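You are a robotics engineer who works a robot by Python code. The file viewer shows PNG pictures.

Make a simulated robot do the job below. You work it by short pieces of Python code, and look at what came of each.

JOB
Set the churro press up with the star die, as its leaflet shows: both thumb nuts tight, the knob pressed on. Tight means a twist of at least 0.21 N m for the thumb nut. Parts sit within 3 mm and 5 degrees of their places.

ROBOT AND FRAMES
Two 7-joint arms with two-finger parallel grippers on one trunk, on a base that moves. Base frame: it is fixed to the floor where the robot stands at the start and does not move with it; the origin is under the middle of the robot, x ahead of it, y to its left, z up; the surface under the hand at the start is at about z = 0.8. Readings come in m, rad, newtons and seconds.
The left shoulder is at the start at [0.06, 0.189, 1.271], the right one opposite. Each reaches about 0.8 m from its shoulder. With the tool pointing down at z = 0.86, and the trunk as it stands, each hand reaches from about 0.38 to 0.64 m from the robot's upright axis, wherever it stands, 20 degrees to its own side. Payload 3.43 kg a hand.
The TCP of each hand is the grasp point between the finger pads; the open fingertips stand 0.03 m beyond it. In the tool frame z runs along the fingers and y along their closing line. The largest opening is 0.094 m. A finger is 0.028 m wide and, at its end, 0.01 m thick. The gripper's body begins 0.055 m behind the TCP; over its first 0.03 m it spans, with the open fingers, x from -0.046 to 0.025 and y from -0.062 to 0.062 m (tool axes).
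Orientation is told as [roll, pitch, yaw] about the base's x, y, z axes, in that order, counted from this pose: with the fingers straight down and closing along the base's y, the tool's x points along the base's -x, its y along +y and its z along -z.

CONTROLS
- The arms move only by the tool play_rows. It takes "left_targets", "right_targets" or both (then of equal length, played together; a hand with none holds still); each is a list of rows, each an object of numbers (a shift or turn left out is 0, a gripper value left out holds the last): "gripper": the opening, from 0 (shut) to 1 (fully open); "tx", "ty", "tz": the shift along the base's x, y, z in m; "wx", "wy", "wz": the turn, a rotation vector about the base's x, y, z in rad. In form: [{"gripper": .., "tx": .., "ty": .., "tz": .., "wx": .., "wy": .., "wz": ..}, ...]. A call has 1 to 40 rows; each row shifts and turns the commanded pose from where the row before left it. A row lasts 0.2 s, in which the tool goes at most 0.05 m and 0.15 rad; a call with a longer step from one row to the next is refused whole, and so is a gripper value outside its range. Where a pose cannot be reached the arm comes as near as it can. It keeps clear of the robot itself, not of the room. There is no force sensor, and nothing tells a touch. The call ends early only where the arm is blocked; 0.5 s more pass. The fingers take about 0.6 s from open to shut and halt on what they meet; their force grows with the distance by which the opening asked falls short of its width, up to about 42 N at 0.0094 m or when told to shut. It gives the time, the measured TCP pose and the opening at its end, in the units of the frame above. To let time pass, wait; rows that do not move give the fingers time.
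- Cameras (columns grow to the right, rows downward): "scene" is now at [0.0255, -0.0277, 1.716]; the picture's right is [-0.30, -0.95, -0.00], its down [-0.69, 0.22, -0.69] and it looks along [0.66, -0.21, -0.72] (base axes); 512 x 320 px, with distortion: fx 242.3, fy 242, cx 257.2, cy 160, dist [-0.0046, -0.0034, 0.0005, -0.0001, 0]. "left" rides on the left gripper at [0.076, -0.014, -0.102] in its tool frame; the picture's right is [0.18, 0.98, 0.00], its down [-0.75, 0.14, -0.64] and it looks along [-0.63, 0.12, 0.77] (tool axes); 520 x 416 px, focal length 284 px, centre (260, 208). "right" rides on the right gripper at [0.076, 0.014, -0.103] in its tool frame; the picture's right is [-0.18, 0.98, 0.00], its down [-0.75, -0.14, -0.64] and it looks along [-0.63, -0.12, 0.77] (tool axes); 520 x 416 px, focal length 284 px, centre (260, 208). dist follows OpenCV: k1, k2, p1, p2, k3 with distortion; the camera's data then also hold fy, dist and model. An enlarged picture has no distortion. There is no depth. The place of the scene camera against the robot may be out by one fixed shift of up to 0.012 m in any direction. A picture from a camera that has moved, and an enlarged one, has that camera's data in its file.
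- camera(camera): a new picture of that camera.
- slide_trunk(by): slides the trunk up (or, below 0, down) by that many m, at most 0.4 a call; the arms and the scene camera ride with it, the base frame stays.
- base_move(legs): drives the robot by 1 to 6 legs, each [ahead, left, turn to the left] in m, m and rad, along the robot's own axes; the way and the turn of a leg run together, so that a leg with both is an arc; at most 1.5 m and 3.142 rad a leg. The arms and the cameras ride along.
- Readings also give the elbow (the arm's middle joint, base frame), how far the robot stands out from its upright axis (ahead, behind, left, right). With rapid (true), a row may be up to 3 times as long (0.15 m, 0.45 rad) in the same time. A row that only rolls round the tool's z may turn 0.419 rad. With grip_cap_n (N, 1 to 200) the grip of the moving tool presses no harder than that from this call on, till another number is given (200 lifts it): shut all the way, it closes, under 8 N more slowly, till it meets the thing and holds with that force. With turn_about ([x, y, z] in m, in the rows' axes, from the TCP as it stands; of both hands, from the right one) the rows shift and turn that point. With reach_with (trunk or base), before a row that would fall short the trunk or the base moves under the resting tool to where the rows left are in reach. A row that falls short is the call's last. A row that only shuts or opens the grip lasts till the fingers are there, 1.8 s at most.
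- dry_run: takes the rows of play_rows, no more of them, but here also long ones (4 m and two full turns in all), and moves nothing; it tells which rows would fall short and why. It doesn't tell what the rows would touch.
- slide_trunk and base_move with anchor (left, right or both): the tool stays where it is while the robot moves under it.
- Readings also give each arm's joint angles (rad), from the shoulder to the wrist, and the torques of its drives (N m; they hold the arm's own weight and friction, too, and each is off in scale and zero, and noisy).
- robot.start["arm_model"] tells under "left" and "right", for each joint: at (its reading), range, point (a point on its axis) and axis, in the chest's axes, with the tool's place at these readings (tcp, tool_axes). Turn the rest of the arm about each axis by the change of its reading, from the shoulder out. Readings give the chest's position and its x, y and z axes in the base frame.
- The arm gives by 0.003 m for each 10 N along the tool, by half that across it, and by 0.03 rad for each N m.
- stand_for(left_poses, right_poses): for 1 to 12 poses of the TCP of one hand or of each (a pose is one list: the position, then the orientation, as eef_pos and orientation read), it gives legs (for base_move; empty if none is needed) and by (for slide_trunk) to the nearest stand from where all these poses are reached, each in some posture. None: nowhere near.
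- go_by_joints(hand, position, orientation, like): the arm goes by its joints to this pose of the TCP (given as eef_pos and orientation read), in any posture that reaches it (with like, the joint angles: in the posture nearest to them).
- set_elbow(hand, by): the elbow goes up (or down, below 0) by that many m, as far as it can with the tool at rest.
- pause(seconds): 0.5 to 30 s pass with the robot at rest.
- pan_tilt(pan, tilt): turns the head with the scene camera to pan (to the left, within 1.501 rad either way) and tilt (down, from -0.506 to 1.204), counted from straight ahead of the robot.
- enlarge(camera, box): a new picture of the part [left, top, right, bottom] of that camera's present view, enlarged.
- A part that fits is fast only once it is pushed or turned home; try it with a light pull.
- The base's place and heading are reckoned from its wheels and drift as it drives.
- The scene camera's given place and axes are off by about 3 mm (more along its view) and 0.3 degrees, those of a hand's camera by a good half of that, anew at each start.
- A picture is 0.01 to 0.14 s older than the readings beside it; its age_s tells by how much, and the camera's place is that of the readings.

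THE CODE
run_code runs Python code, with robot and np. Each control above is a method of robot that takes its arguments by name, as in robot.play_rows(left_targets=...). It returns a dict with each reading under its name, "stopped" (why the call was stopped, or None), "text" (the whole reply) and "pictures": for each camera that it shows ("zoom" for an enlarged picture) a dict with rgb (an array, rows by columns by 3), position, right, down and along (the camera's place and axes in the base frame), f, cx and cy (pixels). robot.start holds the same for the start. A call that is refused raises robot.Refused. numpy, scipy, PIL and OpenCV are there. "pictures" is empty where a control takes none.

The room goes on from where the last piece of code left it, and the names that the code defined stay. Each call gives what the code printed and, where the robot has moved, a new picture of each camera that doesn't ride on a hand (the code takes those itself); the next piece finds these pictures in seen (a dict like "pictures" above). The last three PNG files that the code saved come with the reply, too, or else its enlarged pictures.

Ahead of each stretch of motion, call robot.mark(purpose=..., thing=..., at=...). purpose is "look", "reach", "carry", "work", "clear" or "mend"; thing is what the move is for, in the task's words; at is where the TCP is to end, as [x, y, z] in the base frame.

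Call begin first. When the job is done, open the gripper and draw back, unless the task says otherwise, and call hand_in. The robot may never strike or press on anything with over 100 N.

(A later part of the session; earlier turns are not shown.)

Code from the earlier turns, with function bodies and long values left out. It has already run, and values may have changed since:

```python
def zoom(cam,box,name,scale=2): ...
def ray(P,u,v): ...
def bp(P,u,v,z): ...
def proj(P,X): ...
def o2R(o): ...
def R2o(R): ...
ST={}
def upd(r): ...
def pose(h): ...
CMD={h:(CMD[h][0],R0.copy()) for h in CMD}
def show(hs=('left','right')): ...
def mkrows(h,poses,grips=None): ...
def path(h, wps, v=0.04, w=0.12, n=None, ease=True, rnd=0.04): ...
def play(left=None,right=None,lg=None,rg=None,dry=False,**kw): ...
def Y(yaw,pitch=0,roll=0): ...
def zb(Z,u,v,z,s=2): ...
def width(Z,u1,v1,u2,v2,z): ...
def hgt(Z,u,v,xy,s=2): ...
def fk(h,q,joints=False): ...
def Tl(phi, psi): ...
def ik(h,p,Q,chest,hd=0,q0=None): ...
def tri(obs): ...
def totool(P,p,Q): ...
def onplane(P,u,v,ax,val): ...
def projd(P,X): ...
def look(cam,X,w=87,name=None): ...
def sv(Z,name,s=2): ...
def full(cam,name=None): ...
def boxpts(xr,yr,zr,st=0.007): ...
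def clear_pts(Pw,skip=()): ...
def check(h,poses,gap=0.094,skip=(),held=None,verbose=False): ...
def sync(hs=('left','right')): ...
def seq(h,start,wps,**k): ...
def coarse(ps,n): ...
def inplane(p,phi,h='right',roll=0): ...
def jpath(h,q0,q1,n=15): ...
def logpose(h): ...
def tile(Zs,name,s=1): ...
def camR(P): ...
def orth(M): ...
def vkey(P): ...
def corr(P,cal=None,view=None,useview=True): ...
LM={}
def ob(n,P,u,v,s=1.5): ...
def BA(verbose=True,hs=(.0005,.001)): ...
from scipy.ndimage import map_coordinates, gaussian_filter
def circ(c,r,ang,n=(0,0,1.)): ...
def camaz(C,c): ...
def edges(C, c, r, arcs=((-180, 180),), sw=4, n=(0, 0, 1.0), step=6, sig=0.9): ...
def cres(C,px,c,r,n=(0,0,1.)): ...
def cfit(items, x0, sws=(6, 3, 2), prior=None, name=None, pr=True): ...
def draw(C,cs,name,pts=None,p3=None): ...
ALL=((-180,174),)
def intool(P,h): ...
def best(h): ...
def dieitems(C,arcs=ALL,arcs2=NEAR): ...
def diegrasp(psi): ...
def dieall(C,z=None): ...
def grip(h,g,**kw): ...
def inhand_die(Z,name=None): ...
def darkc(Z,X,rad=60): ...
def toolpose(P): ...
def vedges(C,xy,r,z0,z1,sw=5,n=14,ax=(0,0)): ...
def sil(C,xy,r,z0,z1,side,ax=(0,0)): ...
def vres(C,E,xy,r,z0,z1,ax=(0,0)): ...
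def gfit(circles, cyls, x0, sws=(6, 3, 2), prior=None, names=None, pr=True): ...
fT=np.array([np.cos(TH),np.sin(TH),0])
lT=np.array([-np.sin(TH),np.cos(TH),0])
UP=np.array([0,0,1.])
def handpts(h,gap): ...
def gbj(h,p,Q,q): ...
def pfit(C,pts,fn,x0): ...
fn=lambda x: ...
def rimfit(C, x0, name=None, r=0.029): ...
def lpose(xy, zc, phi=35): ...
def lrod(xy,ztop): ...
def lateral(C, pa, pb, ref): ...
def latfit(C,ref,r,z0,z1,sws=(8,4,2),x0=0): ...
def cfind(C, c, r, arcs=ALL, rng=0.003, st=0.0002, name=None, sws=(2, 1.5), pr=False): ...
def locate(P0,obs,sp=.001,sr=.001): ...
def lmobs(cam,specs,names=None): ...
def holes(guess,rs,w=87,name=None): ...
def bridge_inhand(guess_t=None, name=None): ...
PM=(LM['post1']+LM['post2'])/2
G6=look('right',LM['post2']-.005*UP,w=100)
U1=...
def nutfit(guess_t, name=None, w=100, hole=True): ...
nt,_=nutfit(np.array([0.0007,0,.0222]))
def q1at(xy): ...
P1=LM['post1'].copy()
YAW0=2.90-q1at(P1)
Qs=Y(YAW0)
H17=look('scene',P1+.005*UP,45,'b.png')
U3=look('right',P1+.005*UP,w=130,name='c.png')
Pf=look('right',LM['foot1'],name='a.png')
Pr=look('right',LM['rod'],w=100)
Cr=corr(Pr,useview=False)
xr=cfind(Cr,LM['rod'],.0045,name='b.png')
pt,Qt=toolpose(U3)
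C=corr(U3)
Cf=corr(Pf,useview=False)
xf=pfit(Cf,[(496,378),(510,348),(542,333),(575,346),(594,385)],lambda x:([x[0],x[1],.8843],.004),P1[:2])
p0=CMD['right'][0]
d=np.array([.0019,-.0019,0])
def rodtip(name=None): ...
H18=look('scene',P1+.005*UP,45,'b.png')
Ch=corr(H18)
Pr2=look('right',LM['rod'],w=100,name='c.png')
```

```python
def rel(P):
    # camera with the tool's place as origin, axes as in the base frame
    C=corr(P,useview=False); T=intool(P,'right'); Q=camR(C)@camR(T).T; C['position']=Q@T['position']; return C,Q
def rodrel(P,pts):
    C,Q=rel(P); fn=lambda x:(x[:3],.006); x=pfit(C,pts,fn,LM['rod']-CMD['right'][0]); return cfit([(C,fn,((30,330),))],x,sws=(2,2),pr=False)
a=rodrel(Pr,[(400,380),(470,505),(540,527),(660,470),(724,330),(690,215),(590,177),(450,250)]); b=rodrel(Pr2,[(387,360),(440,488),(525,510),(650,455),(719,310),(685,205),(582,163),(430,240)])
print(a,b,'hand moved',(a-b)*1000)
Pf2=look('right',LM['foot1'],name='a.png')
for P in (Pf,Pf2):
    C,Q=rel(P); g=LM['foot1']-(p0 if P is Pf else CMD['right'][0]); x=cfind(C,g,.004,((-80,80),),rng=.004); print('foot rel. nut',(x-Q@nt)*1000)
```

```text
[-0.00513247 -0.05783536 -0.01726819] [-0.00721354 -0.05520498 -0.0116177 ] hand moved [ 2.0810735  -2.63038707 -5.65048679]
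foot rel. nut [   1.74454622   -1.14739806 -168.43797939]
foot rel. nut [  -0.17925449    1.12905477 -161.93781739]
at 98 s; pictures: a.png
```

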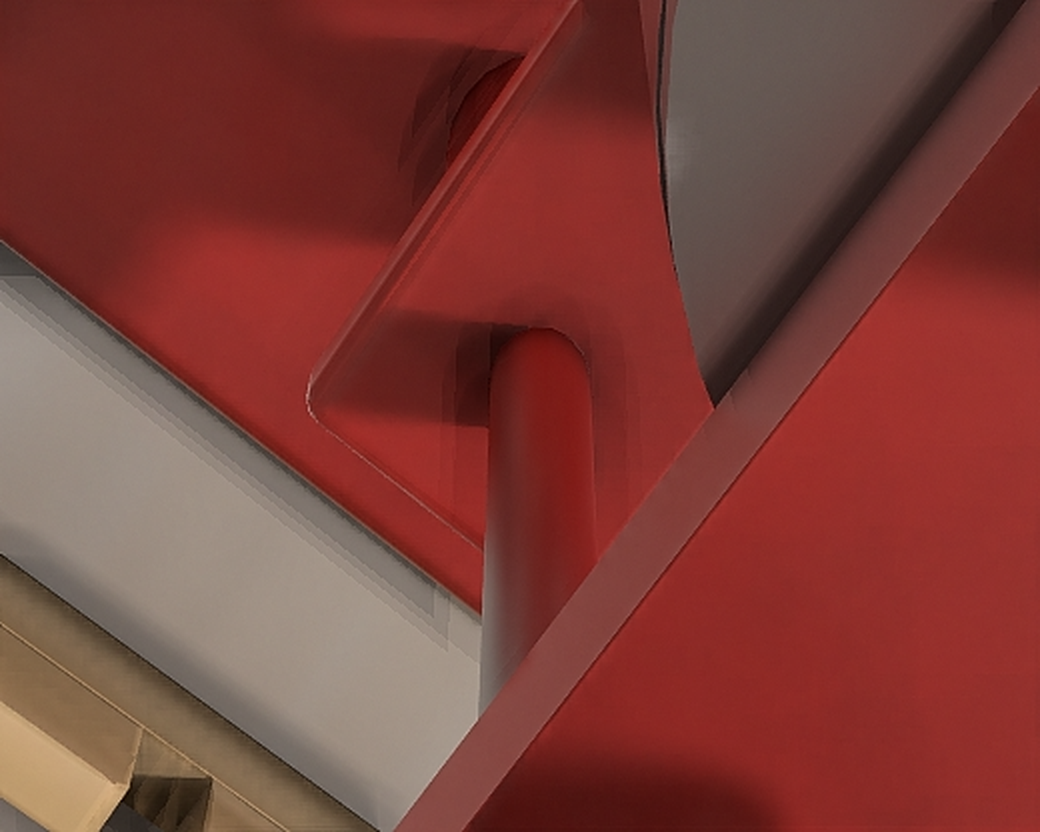

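```python
robot.mark(purpose='work',thing='first thumb nut',at=[float(v) for v in CMD['right'][0]-.001*UP])
def yaw_of(h='right'): return YAW
YAW=YAW0
GN=0.0250/.0941
def stroke(dyaw,dxyz=(0,0,0),g=None,step=.40,**kw):
    global YAW
    n=int(np.ceil(abs(dyaw)/step)); p0=CMD['right'][0]
    wt=np.ones(n+1) if n>=3 else np.ones(n)
    if n>=3: wt[0]=wt[-1]=.5
    s=np.cumsum(wt)/wt.sum()
    ps=[(p0+np.array(dxyz)*f,Y(YAW+dyaw*f)) for f in s]
    r=play(right=ps,rg=[g]+[None]*(len(ps)-1),**kw); YAW+=dyaw; return r
try:
    stroke(-3.1,(0,.0005,-.0016),g=GN,step=.35)
except robot.Refused as e: print('refused',e)
show(['right'])
```

```text
right [ 0.5993 -0.4728  1.0675] [ 0.001  0.006 -0.818] gap 0.0288 q [0.614, 0.237, 0.66, 1.799, 0.007, 0.45, 0.197] tq [0.04, -11.31, -9.3, -4.75, -0.04, -0.6, -0.02]
t 100.5 base [0.2711, -0.0945, 0.0] trunk [-0.848, 0.142] stopped None
at 100 s; pictures: scene
```

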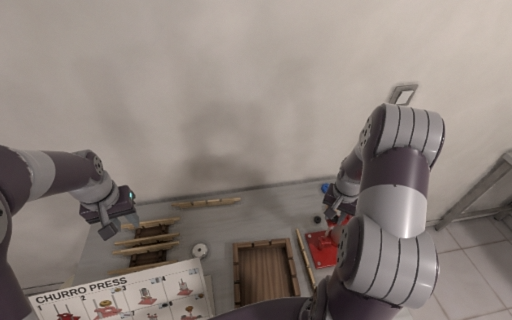

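```python
nt2,Pn=nutfit(nt,'a.png'); full('right','b.png'); H19=look('scene',P1+.005*UP,45,'c.png')
```

```text
fit [ 0.0001  0.     -0.022 ] n [49, 52] med [0.37, 0.19]
at 100 s; pictures: a.png, b.png, c.png
```

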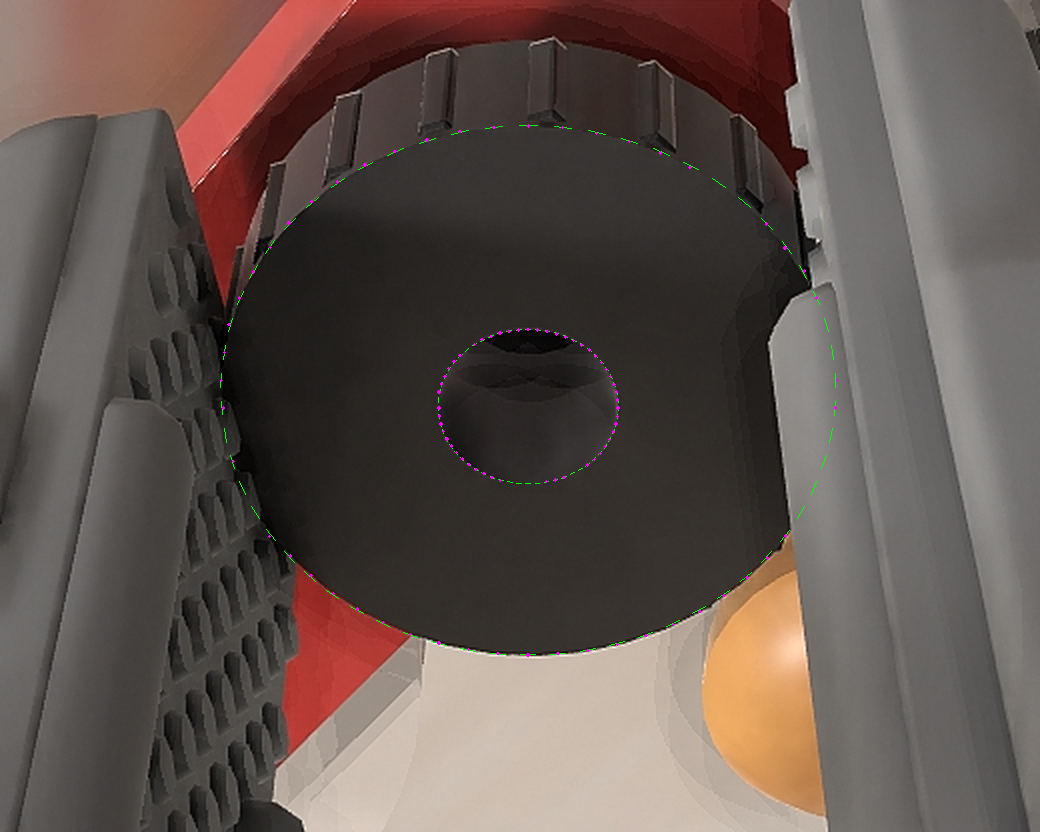

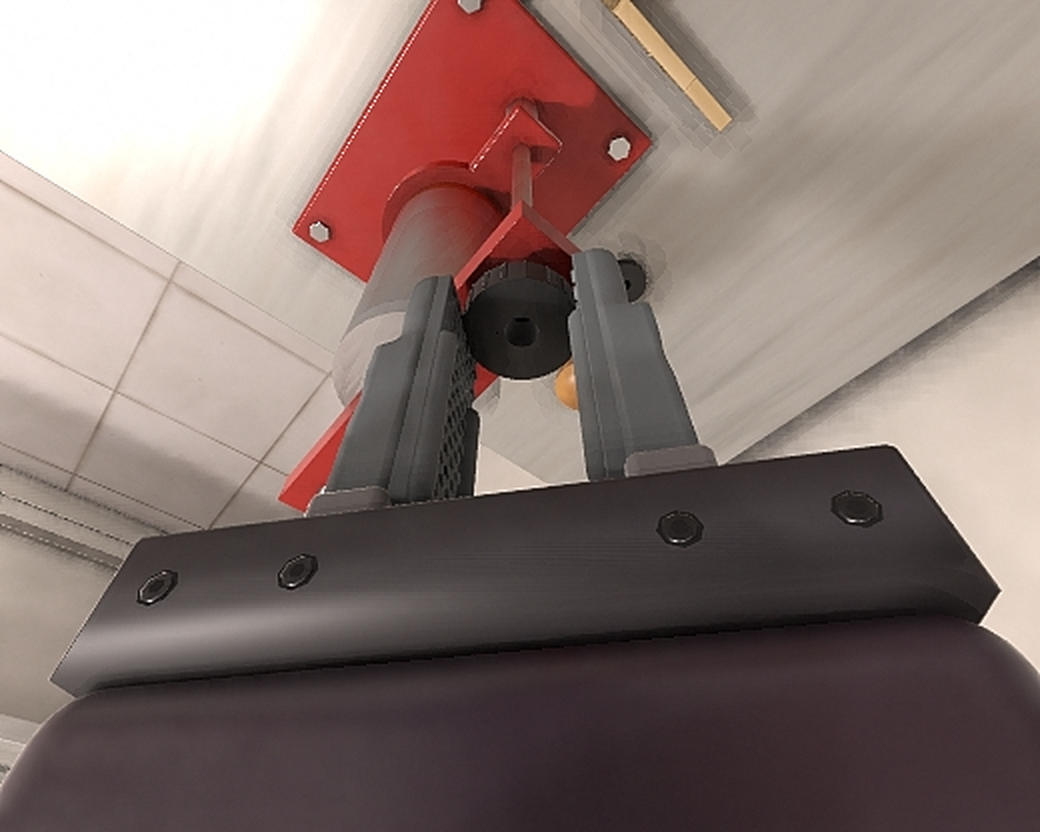

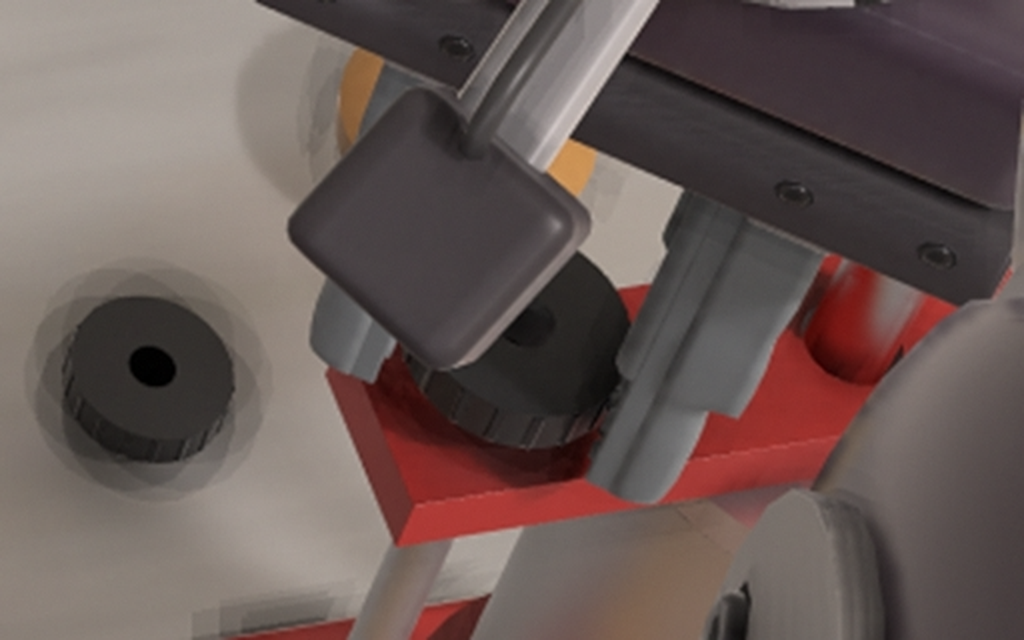

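```python
stroke(-2.7,(0,0,-.0008)); show(['right'])
nt2,Pn=nutfit(nt,'a.png'); H20=look('scene',P1+.005*UP,45,'b.png'); full('right','c.png');
```

```text
right [ 0.6013 -0.474   1.0647] [-1.000e-03 -3.000e-03  2.765e+00] gap 0.0285 q [0.611, 0.246, 0.654, 1.798, 0.0, 0.445, 2.904] tq [-0.21, -10.61, -9.1, -4.29, -0.16, -0.16, 0.01]
t 102.4 base [0.2711, -0.0945, 0.0] trunk [-0.848, 0.142] stopped None
fit [ 0.0005 -0.0001 -0.0229] n [44, 54] med [0.55, 0.2]
at 102 s; pictures: scene, a.png, b.png, c.png
```

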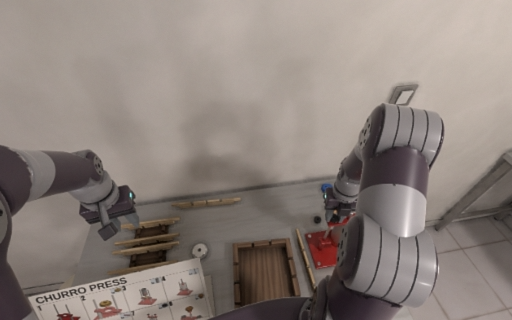

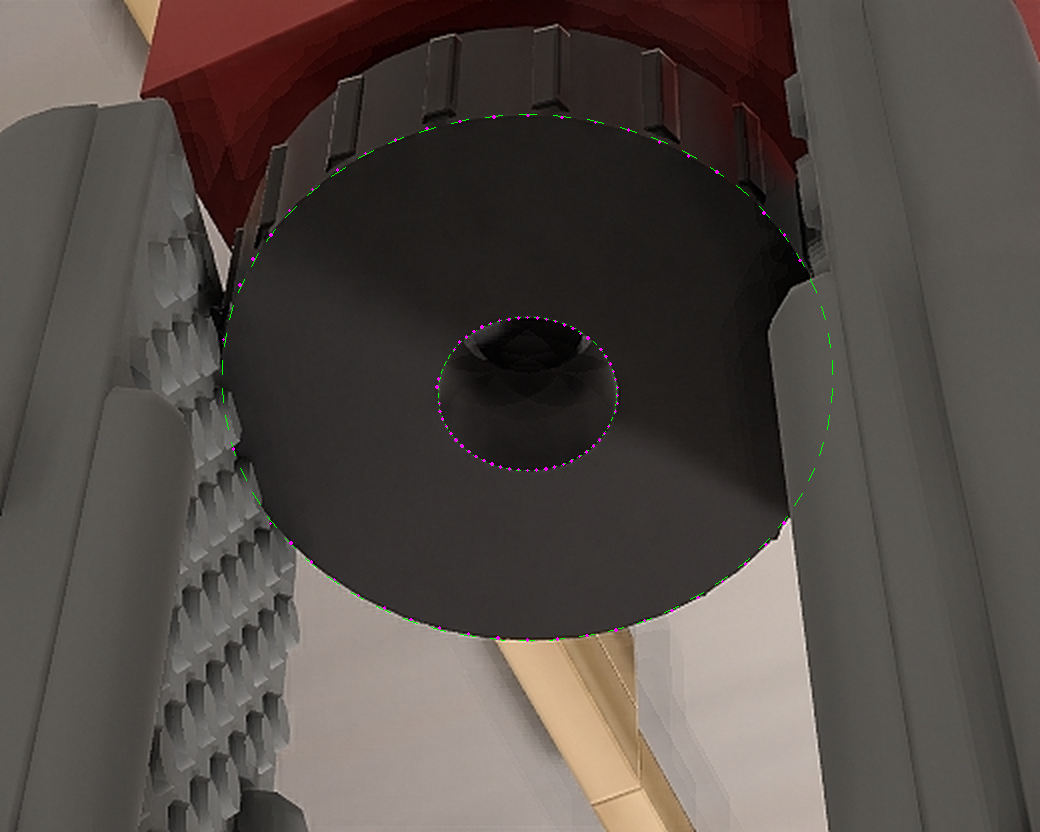

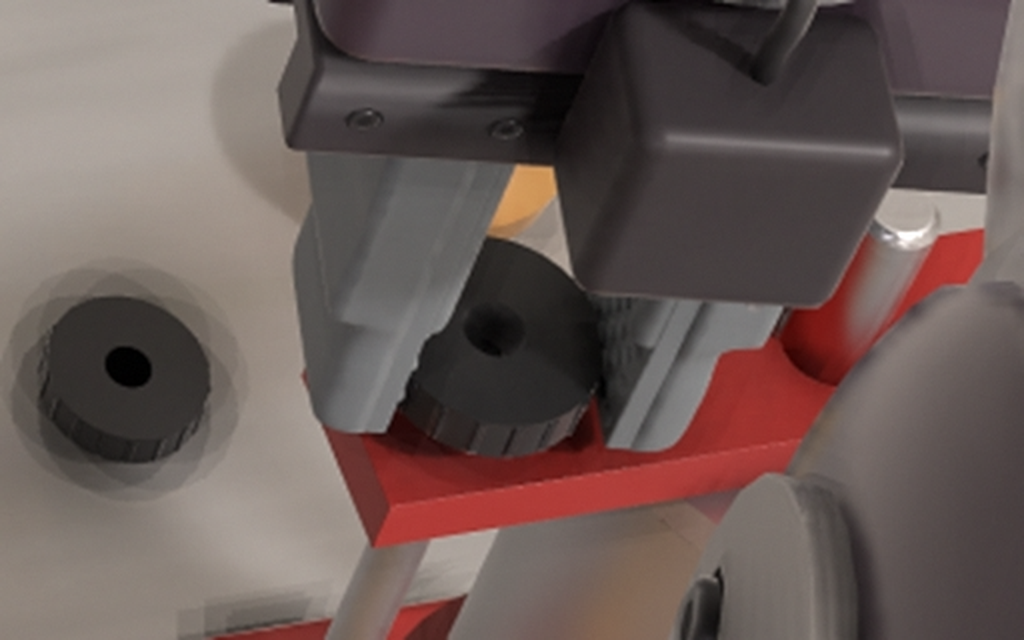

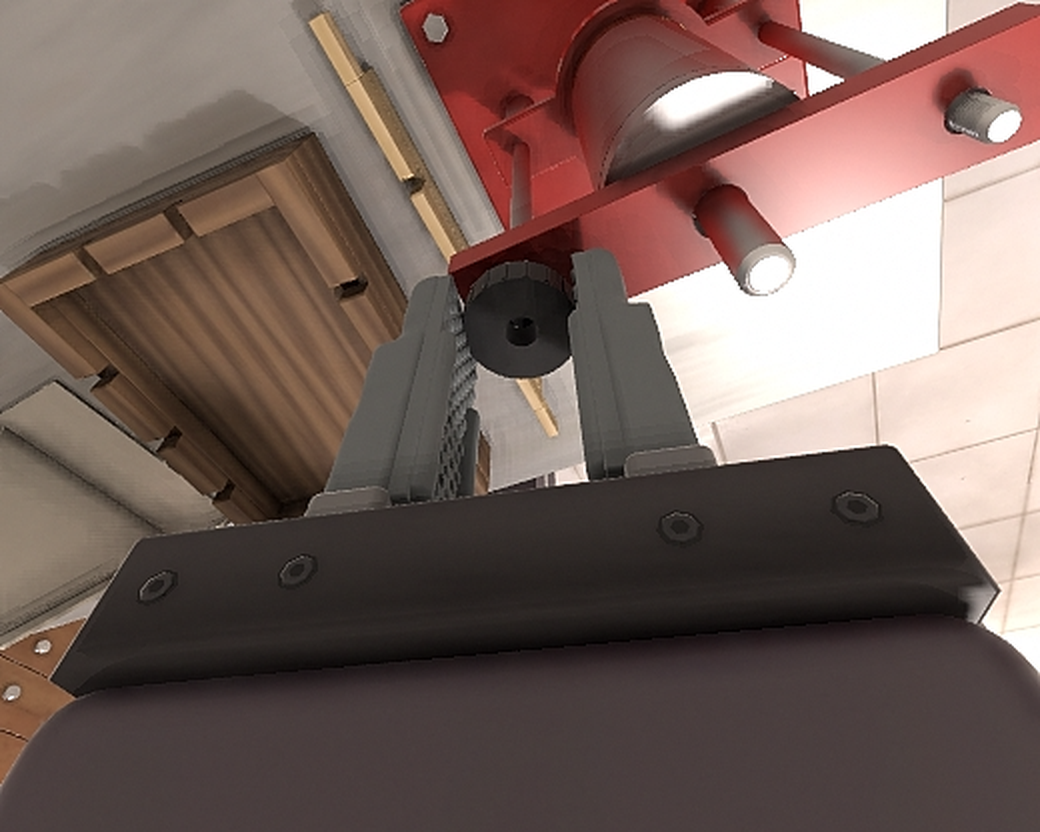

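```python
def nutstate(post,guess_t,name=None,rodref=True):
    # nut top in the tool frame, and the depth of the post's tip under the nut's top
    ntx,P=nutfit(guess_t,name); return ntx,P
def rodz(name=None):
    P=look('right',LM['rod'],w=100); C,Q=rel(P); g=LM['rod']-[0,0,.0015]-CMD['right'][0]; fn=lambda x:(x[:3],.006)
    bestx=None
    x=cfind(C,g,.006,((30,330),),rng=.004,sws=(4,3)); x=cfit([(C,fn,((30,330),))],x,sws=(5,3,2),name=name); return 1.0573-x[2],x
print('tool z',rodz('a.png'),CMD['right'][0])
GO=.040/.0941
p0=CMD['right'][0]
play(right=[(p0,Y(YAW))],rg=[GO]); stroke(5.8,(0,0,-.001)); show(['right'])
print('tool z',rodz('b.png'),CMD['right'][0]); nt2,Pn=nutfit(np.array([0,0,.0225]),'c.png')
```

```text
fit [-0.0074 -0.0557 -0.0085] n [49] med [0.18]
tool z (np.float64(1.065812508440232), array([-0.00744506, -0.055726  , -0.00851251])) [ 0.60027746 -0.4742679   1.0658006 ]
right [ 0.6016 -0.4743  1.0647] [ 2.000e-03 -1.000e-03  2.285e+00] gap 0.0397 q [0.613, 0.253, 0.648, 1.803, 0.0, 0.436, -2.899] tq [0.43, -10.94, -8.18, -3.39, -0.05, -0.05, -0.04]
t 106.7 base [0.2711, -0.0945, 0.0] trunk [-0.848, 0.142] stopped None
fit [-0.0078 -0.0554 -0.0076] n [50] med [0.19]
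tool z (np.float64(1.0649031909690367), array([-0.00784751, -0.05536962, -0.00760319])) [ 0.60027746 -0.4742679   1.0648006 ]
fit [ 0.0009  0.0003 -0.0226] n [54, 50] med [0.15, 0.21]
at 107 s; pictures: scene, a.png, b.png, c.png
```

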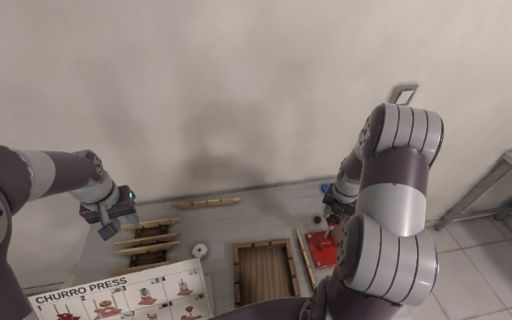

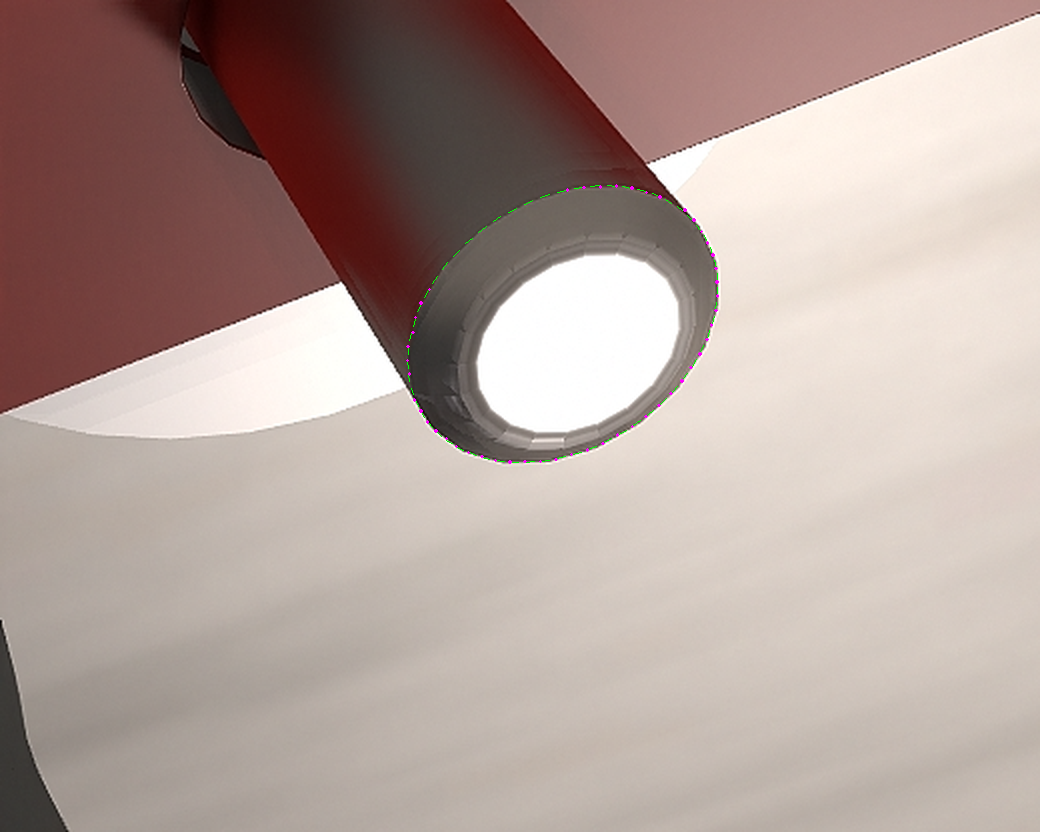

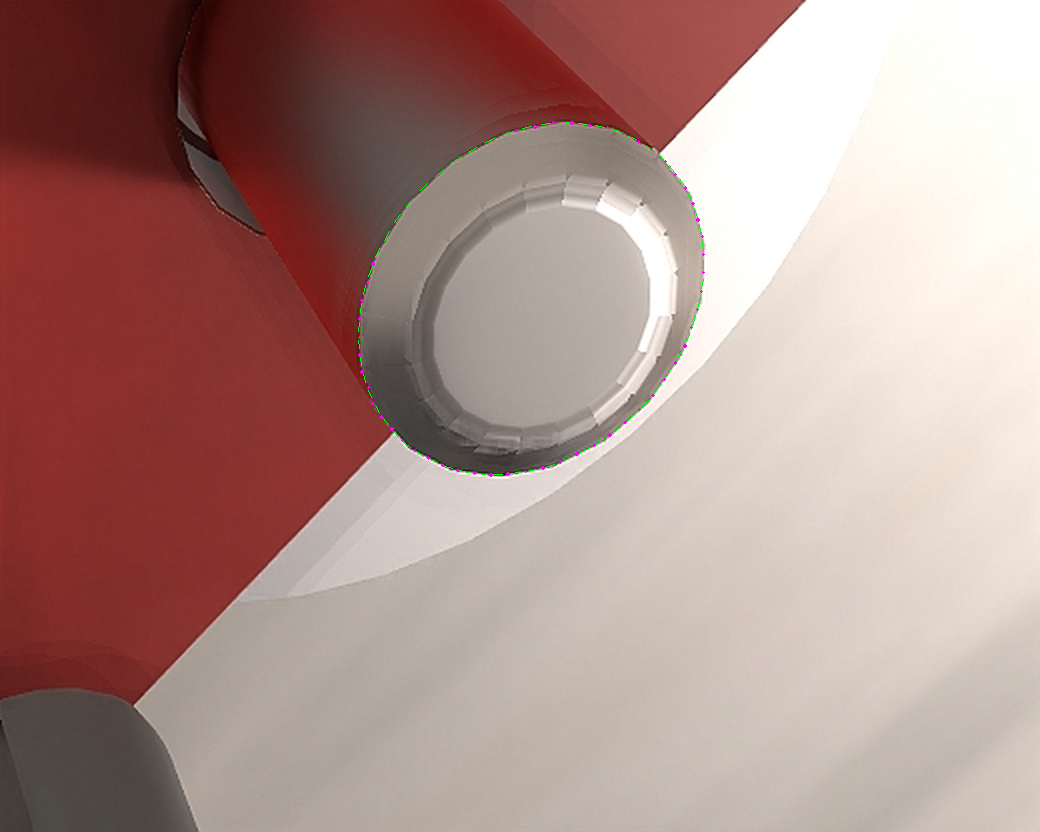

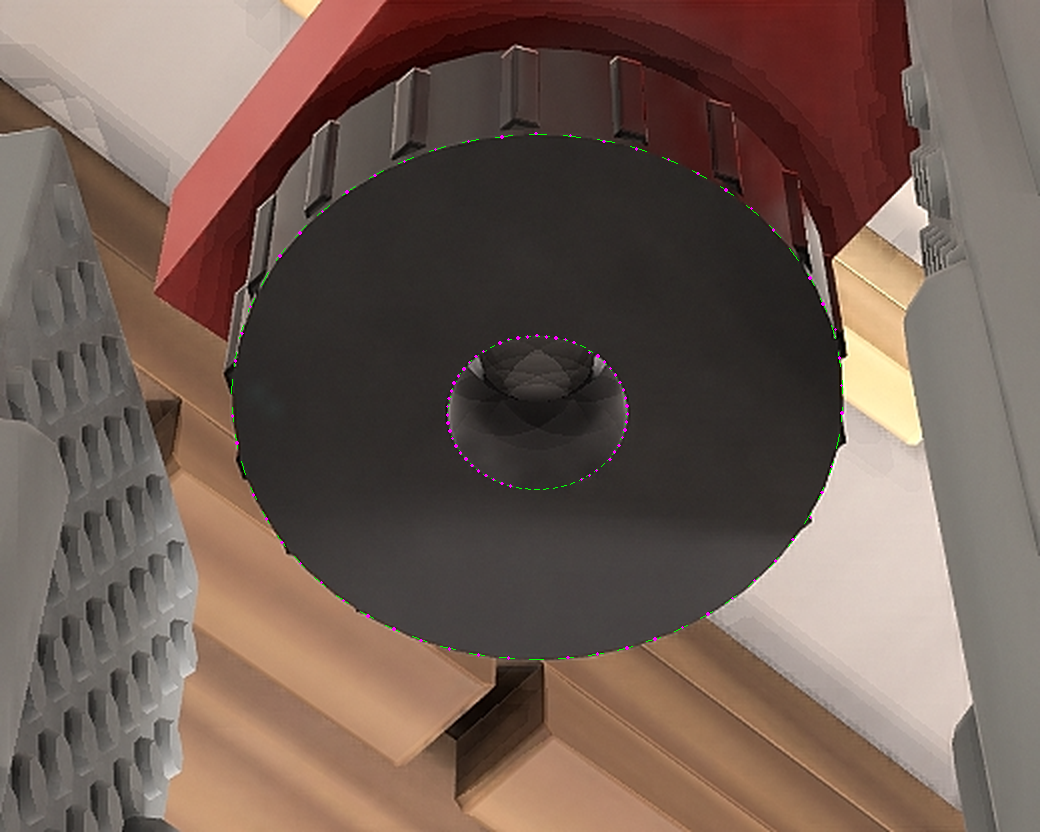

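```python
p1=CMD['right'][0]+Y(YAW)@np.array([-.0011,.0003,.0005])
play(right=[(p1,Y(YAW))]*2,rg=[GN,None]); print(ST['right_finger_gap'])
stroke(-5.8,(0,0,-.0036)); show(['right'])
tz,_=rodz(); nt2,Pn=nutfit(np.array([0,0,.0225]),'a.png'); print('tool z',tz,'cmd',CMD['right'][0],'nut top',tz-nt2[2])
```

```text
0.0276
right [ 0.6005 -0.4729  1.0624] [ 0.000e+00 -1.000e-03  2.763e+00] gap 0.0271 q [0.613, 0.257, 0.644, 1.812, 0.0, 0.428, 2.906] tq [0.05, -8.16, -6.89, -2.21, -0.21, 0.45, -0.01]
t 110.7 base [0.2712, -0.0945, 0.0] trunk [-0.848, 0.142] stopped None
fit [-0.0071 -0.0562 -0.0062] n [49] med [0.23]
fit [-0.0005  0.     -0.0224] n [48, 54] med [0.2, 0.13]
tool z 1.0634931759310056 cmd [ 0.59933306 -0.47362907  1.0607006 ] nut top 1.0411389403706313
at 111 s; pictures: scene, a.png
```

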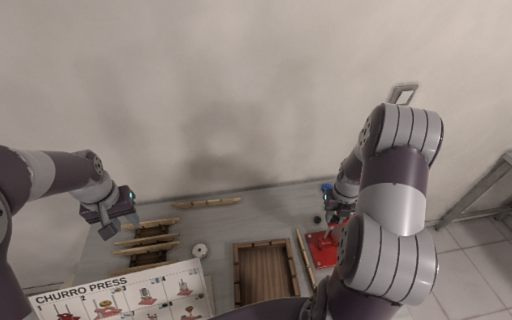

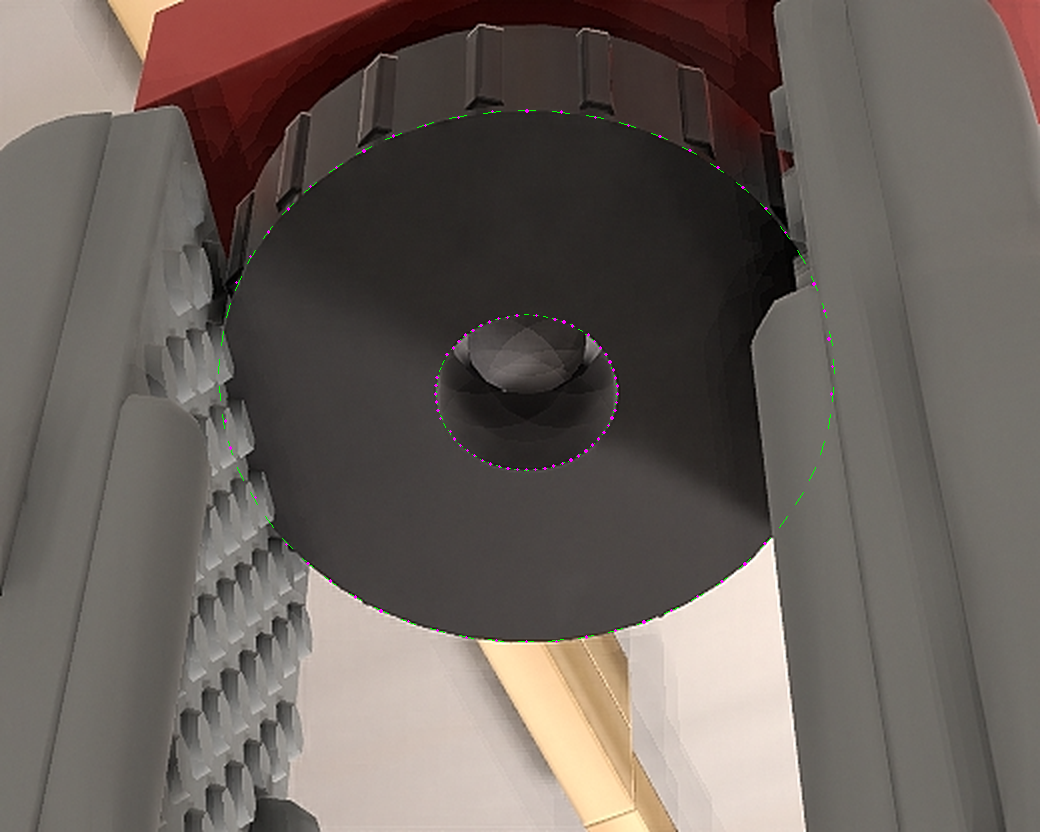

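```python
def roll_poses(p0,y0,dyaw,dxyz,step=.41):
    n=int(np.ceil(abs(dyaw)/step)); wt=np.ones(n+1); wt[0]=wt[-1]=.5
    if abs(dyaw)/n*1.0>step: raise ValueError
    s=np.cumsum(wt)/wt.sum(); return [(p0+np.array(dxyz)*f,Y(y0+dyaw*f)) for f in s]
def cycle(ztop,ang=5.8,g=None,back=None):
    # open, wind back, close on the nut whose top is at ztop, turn clockwise with the thread's feed
    global YAW
    p0=CMD['right'][0]; back=YAW0-YAW if back is None else back; z1=ztop+.0215
    a=roll_poses(p0,YAW,back,(0,0,z1-p0[2])); p1=a[-1][0]; y1=YAW+back
    b=roll_poses(p1,y1,-ang,(0,0,-ang/(2*np.pi)*.00125))
    ps=[(p0,Y(YAW))]+a+[a[-1]]+b; rg=[GO]+[None]*len(a)+[GN if g is None else g]+[None]*len(b)
    play(right=ps,rg=rg); YAW=y1-ang
    print('t',ST['time_s'],'gap',ST['right_finger_gap'],'q7',ST['right_joint angles'][6],'tq',ST['right_joint torques'],ST['stopped'])
def nuttop(name=None):
    tz,_=rodz(); n,_=nutfit(np.array([0,0,.0215]),name); print('tool z',round(tz,4),'cmd',CMD['right'][0][2].round(4),'nut top',round(tz-n[2],4),'in tool',n.round(4)); return tz-n[2]
zt_=1.0411
for k in range(3):
    cycle(zt_); zt_=nuttop('a.png')
    if abs(ST['right_joint torques'][6])>.12: break
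```

```text
t 118.7 gap 0.0291 q7 2.911 tq [0.22, -11.17, -9.01, -3.67, -0.04, -0.14, -0.04] None
fit [-0.0062 -0.0565 -0.004 ] n [49] med [0.26]
fit [-0.0012  0.0001 -0.0211] n [46, 52] med [0.15, 0.11]
tool z 1.0613 cmd 1.0614 nut top 1.0402 in tool [0.0012 0.0001 0.0211]
t 126.8 gap 0.0282 q7 2.908 tq [-0.49, -10.77, -9.07, -4.01, -0.13, -0.07, -0.07] None
fit [-0.0058 -0.0566 -0.003 ] n [49] med [0.25]
fit [-0.0017  0.0001 -0.0214] n [42, 55] med [0.17, 0.14]
tool z 1.0603 cmd 1.0606 nut top 1.0389 in tool [0.0017 0.0001 0.0214]
t 134.9 gap 0.0276 q7 2.915 tq [0.04, -10.79, -9.0, -4.08, -0.23, -0.16, 0.05] None
fit [-0.0067 -0.0562 -0.0012] n [49] med [0.17]
fit [-0.0005  0.     -0.021 ] n [44, 56] med [0.22, 0.13]
tool z 1.0585 cmd 1.0592 nut top 1.0375 in tool [0.0005 0.     0.021 ]
at 135 s; pictures: scene, a.png
```

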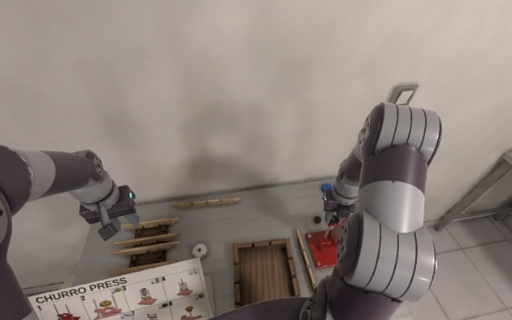

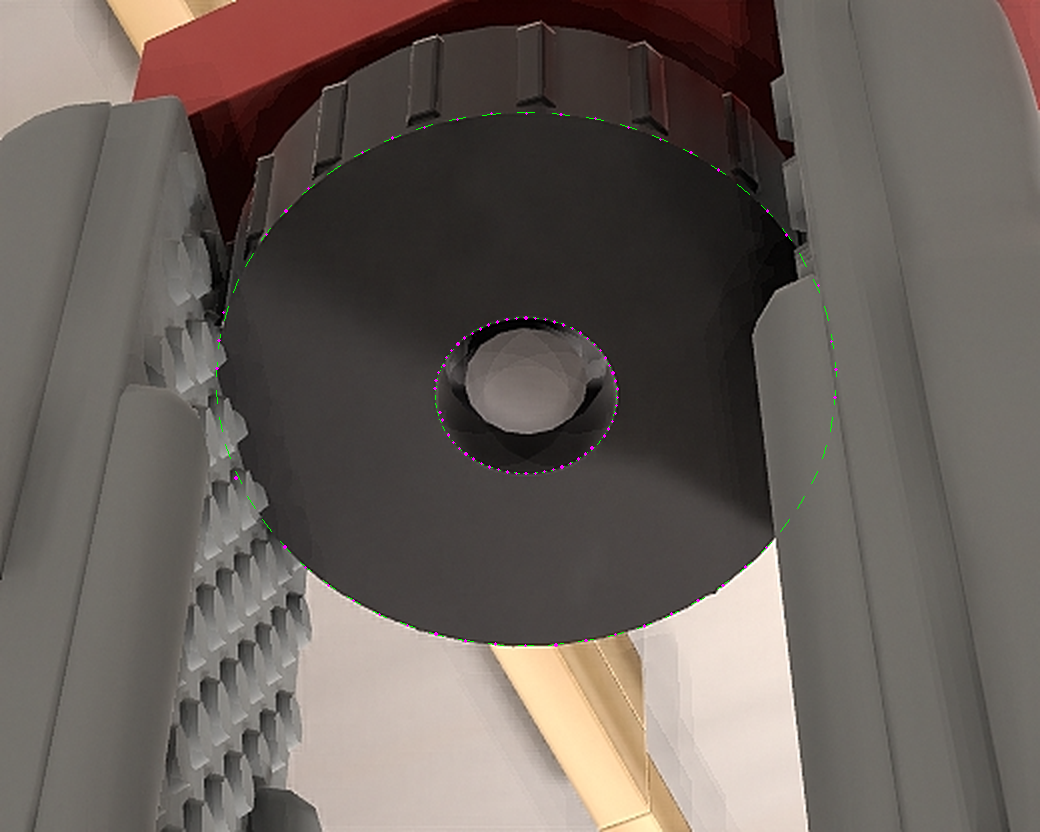

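```python
cycle(zt_); zt_=nuttop('a.png'); H21=look('scene',P1,45,'b.png')
```

```text
t 142.9 gap 0.029 q7 2.892 tq [0.36, -10.39, -7.7, -2.36, -0.24, 0.4, 0.04] None
fit [-0.0068 -0.0561  0.0003] n [49] med [0.17]
fit [-0.0004  0.     -0.0204] n [48, 57] med [0.16, 0.12]
tool z 1.057 cmd 1.0578 nut top 1.0366 in tool [0.0004 0.     0.0204]
at 143 s; pictures: scene, a.png, b.png
```

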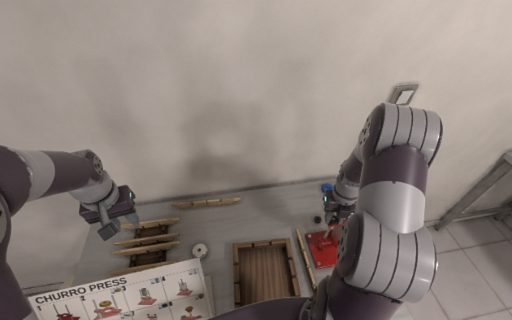

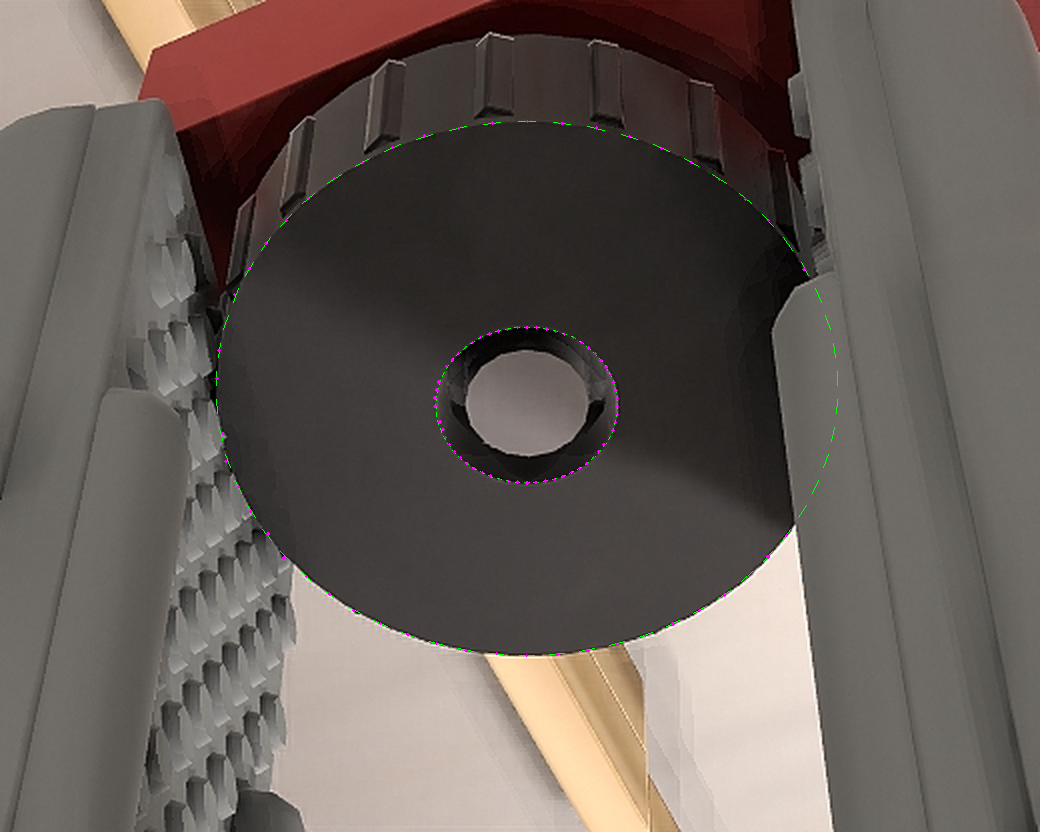

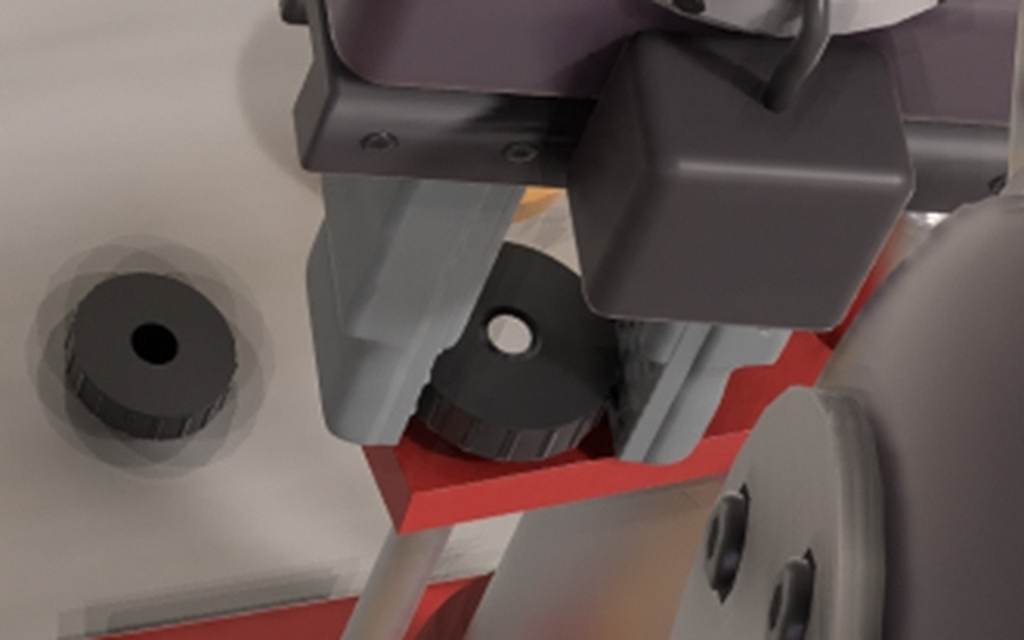

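```python
C=corr(U1); y=cfit([(C,lambda y:(y[:3],.015),ALL),(C,lambda y:(y[:3],.0044),ALL)],[.7904,-.3850,.8127],sws=(6,3,2))
print('hole depth',y[2]-pfit(C,[(487,340),(515,362),(545,367),(575,362),(603,343)],lambda z:([y[0],y[1],z[0]],.0044),[.80]),'rim',y[2]-pfit(C,[(505,46),(605,50),(420,70)],lambda z:([y[0],y[1],z[0]],.015),[.803]))
P2v=look('right',LM['post2']-.006*UP,w=87,name='a.png'); P3v=look('right',LM['rod']-.036*UP,w=100,name='b.png')
```

```text
fit [ 0.7904 -0.3841  0.8126] n [55, 60] med [0.15, 0.09]
hole depth [0.0129869] rim [0.009287]
at 143 s; pictures: a.png, b.png
```

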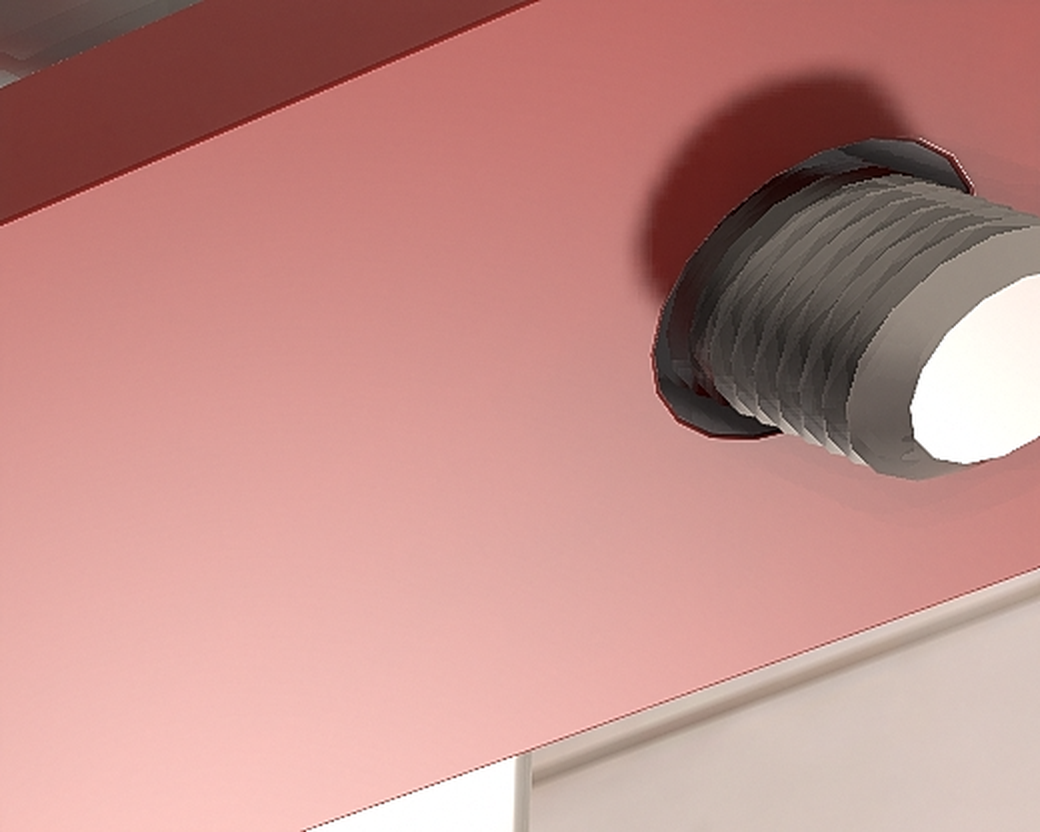

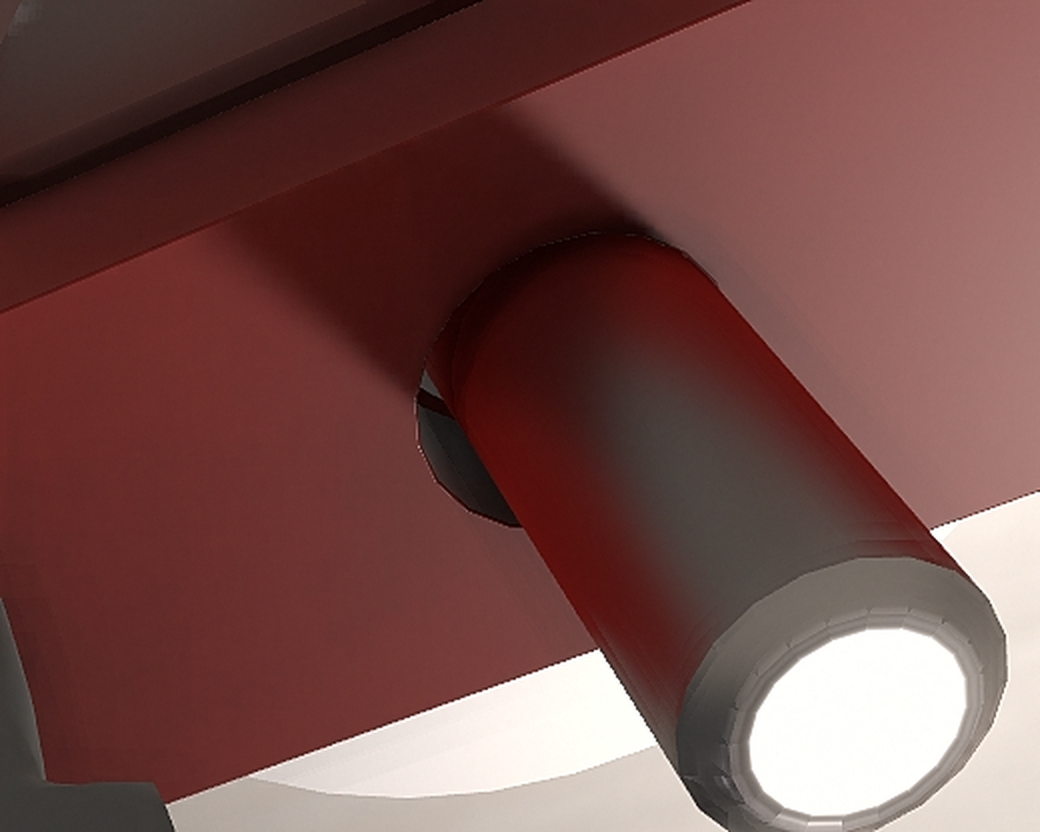

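```python
C=corr(P2v,useview=False)
tp=pfit(C,[(911,410),(925,350),(975,298),(1030,274),(930,450),(965,463),(1020,447)],lambda x:([x[0],x[1],1.0356],.003),LM['post2'][:2])
hz=pfit(C,[(653,360),(690,260),(790,170),(880,138),(950,155),(972,190),(680,420),(740,439)],lambda x:([tp[0],tp[1],x[0]],x[1]),[1.023,.00475]); print(tp,hz,1.0356-hz[0])
h3=pfit(C,[(653,360),(690,260),(790,170),(880,138),(950,155),(972,190),(680,420),(740,439)],lambda x:(x[:3],.00475),np.r_[tp,1.023]); print(h3)
# same from the earlier, steep view, where the hole's sideways place is well seen
C6=corr(G6,useview=False); t6=cfind(C6,np.r_[LM['post2'][:2],1.0356],.003); h6=pfit(C6,[(402,285),(440,200),(520,160),(610,195),(664,310),(650,385)],lambda x:([x[0],x[1],1.023],x[2]),np.r_[t6[:2],.00475]); print('hole-post',(h6[:2]-t6[:2])*1000,h6[2])
hz=pfit(C,[(653,360),(690,260),(790,170),(880,138),(950,155),(972,190),(680,420),(740,439)],lambda x:([tp[0]+h6[0]-t6[0],tp[1]+h6[1]-t6[1],x[0]],x[1]),[1.023,.00475]); print(hz,1.0356-hz[0])
```

```text
[ 0.58436516 -0.58695005] [1.02528137 0.00497758] 0.010318625301254158
[ 0.58820149 -0.58344439  1.03187724]
hole-post [0.16511511 0.04068622] 0.0048025553043751544
[1.02541887 0.00495793] 0.010181127172431692
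at 143 s; pictures: none, as the robot has not moved
```

```python
import os,glob
fs=sorted(glob.glob('*.png'),key=os.path.getmtime); print(len(fs),fs[-12:])
def edge_at(C,X,nrm,sw=14):
    if '_g' not in C: C['_g']=gaussian_filter(C['rgb'].astype(float),(.9,.9,0))
    s=np.arange(-.003,.003,.00002); prof=0
    for k in np.linspace(-.001,.001,5):
        p=proj(C,X+k*lT+s[:,None]*nrm); prof=prof+np.stack([map_coordinates(C['_g'][...,j],[p[:,1]-.5,p[:,0]-.5],order=1,mode='nearest') for j in range(3)],1)/5
    g=np.linalg.norm(prof[8:]-prof[:-8],axis=1); i=np.argmax(g); return s[i+4]*1000,g[i]
for l in(.02,.012,-.015,-.03,-.04):
    X=np.r_[PM[:2],1.023]+l*lT; P=look('right',X,w=100); C=corr(P,useview=False)
    a,ga=edge_at(C,X+.014*fT,fT); b,gb=edge_at(C,X-.014*fT,fT); print(l,round(a,2),round(b,2),'width',round(28+a-b,2),round(ga),round(gb))
full('right','a.png'); look('right',np.r_[PM[:2],1.011]+.014*fT,w=150,name='b.png');
```

```text
7 ['z.png', 'l.png', 'r.png', '_t.png', 'c.png', 'a.png', 'b.png']
0.02 1.32 1.38 width 27.94 36 139
0.012 1.22 1.2 width 28.02 27 146
-0.015 0.88 -0.06 width 28.94 71 14
-0.03 0.7 0.28 width 28.42 91 90
-0.04 0.58 0.04 width 28.54 97 74
at 143 s; pictures: a.png, b.png
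```

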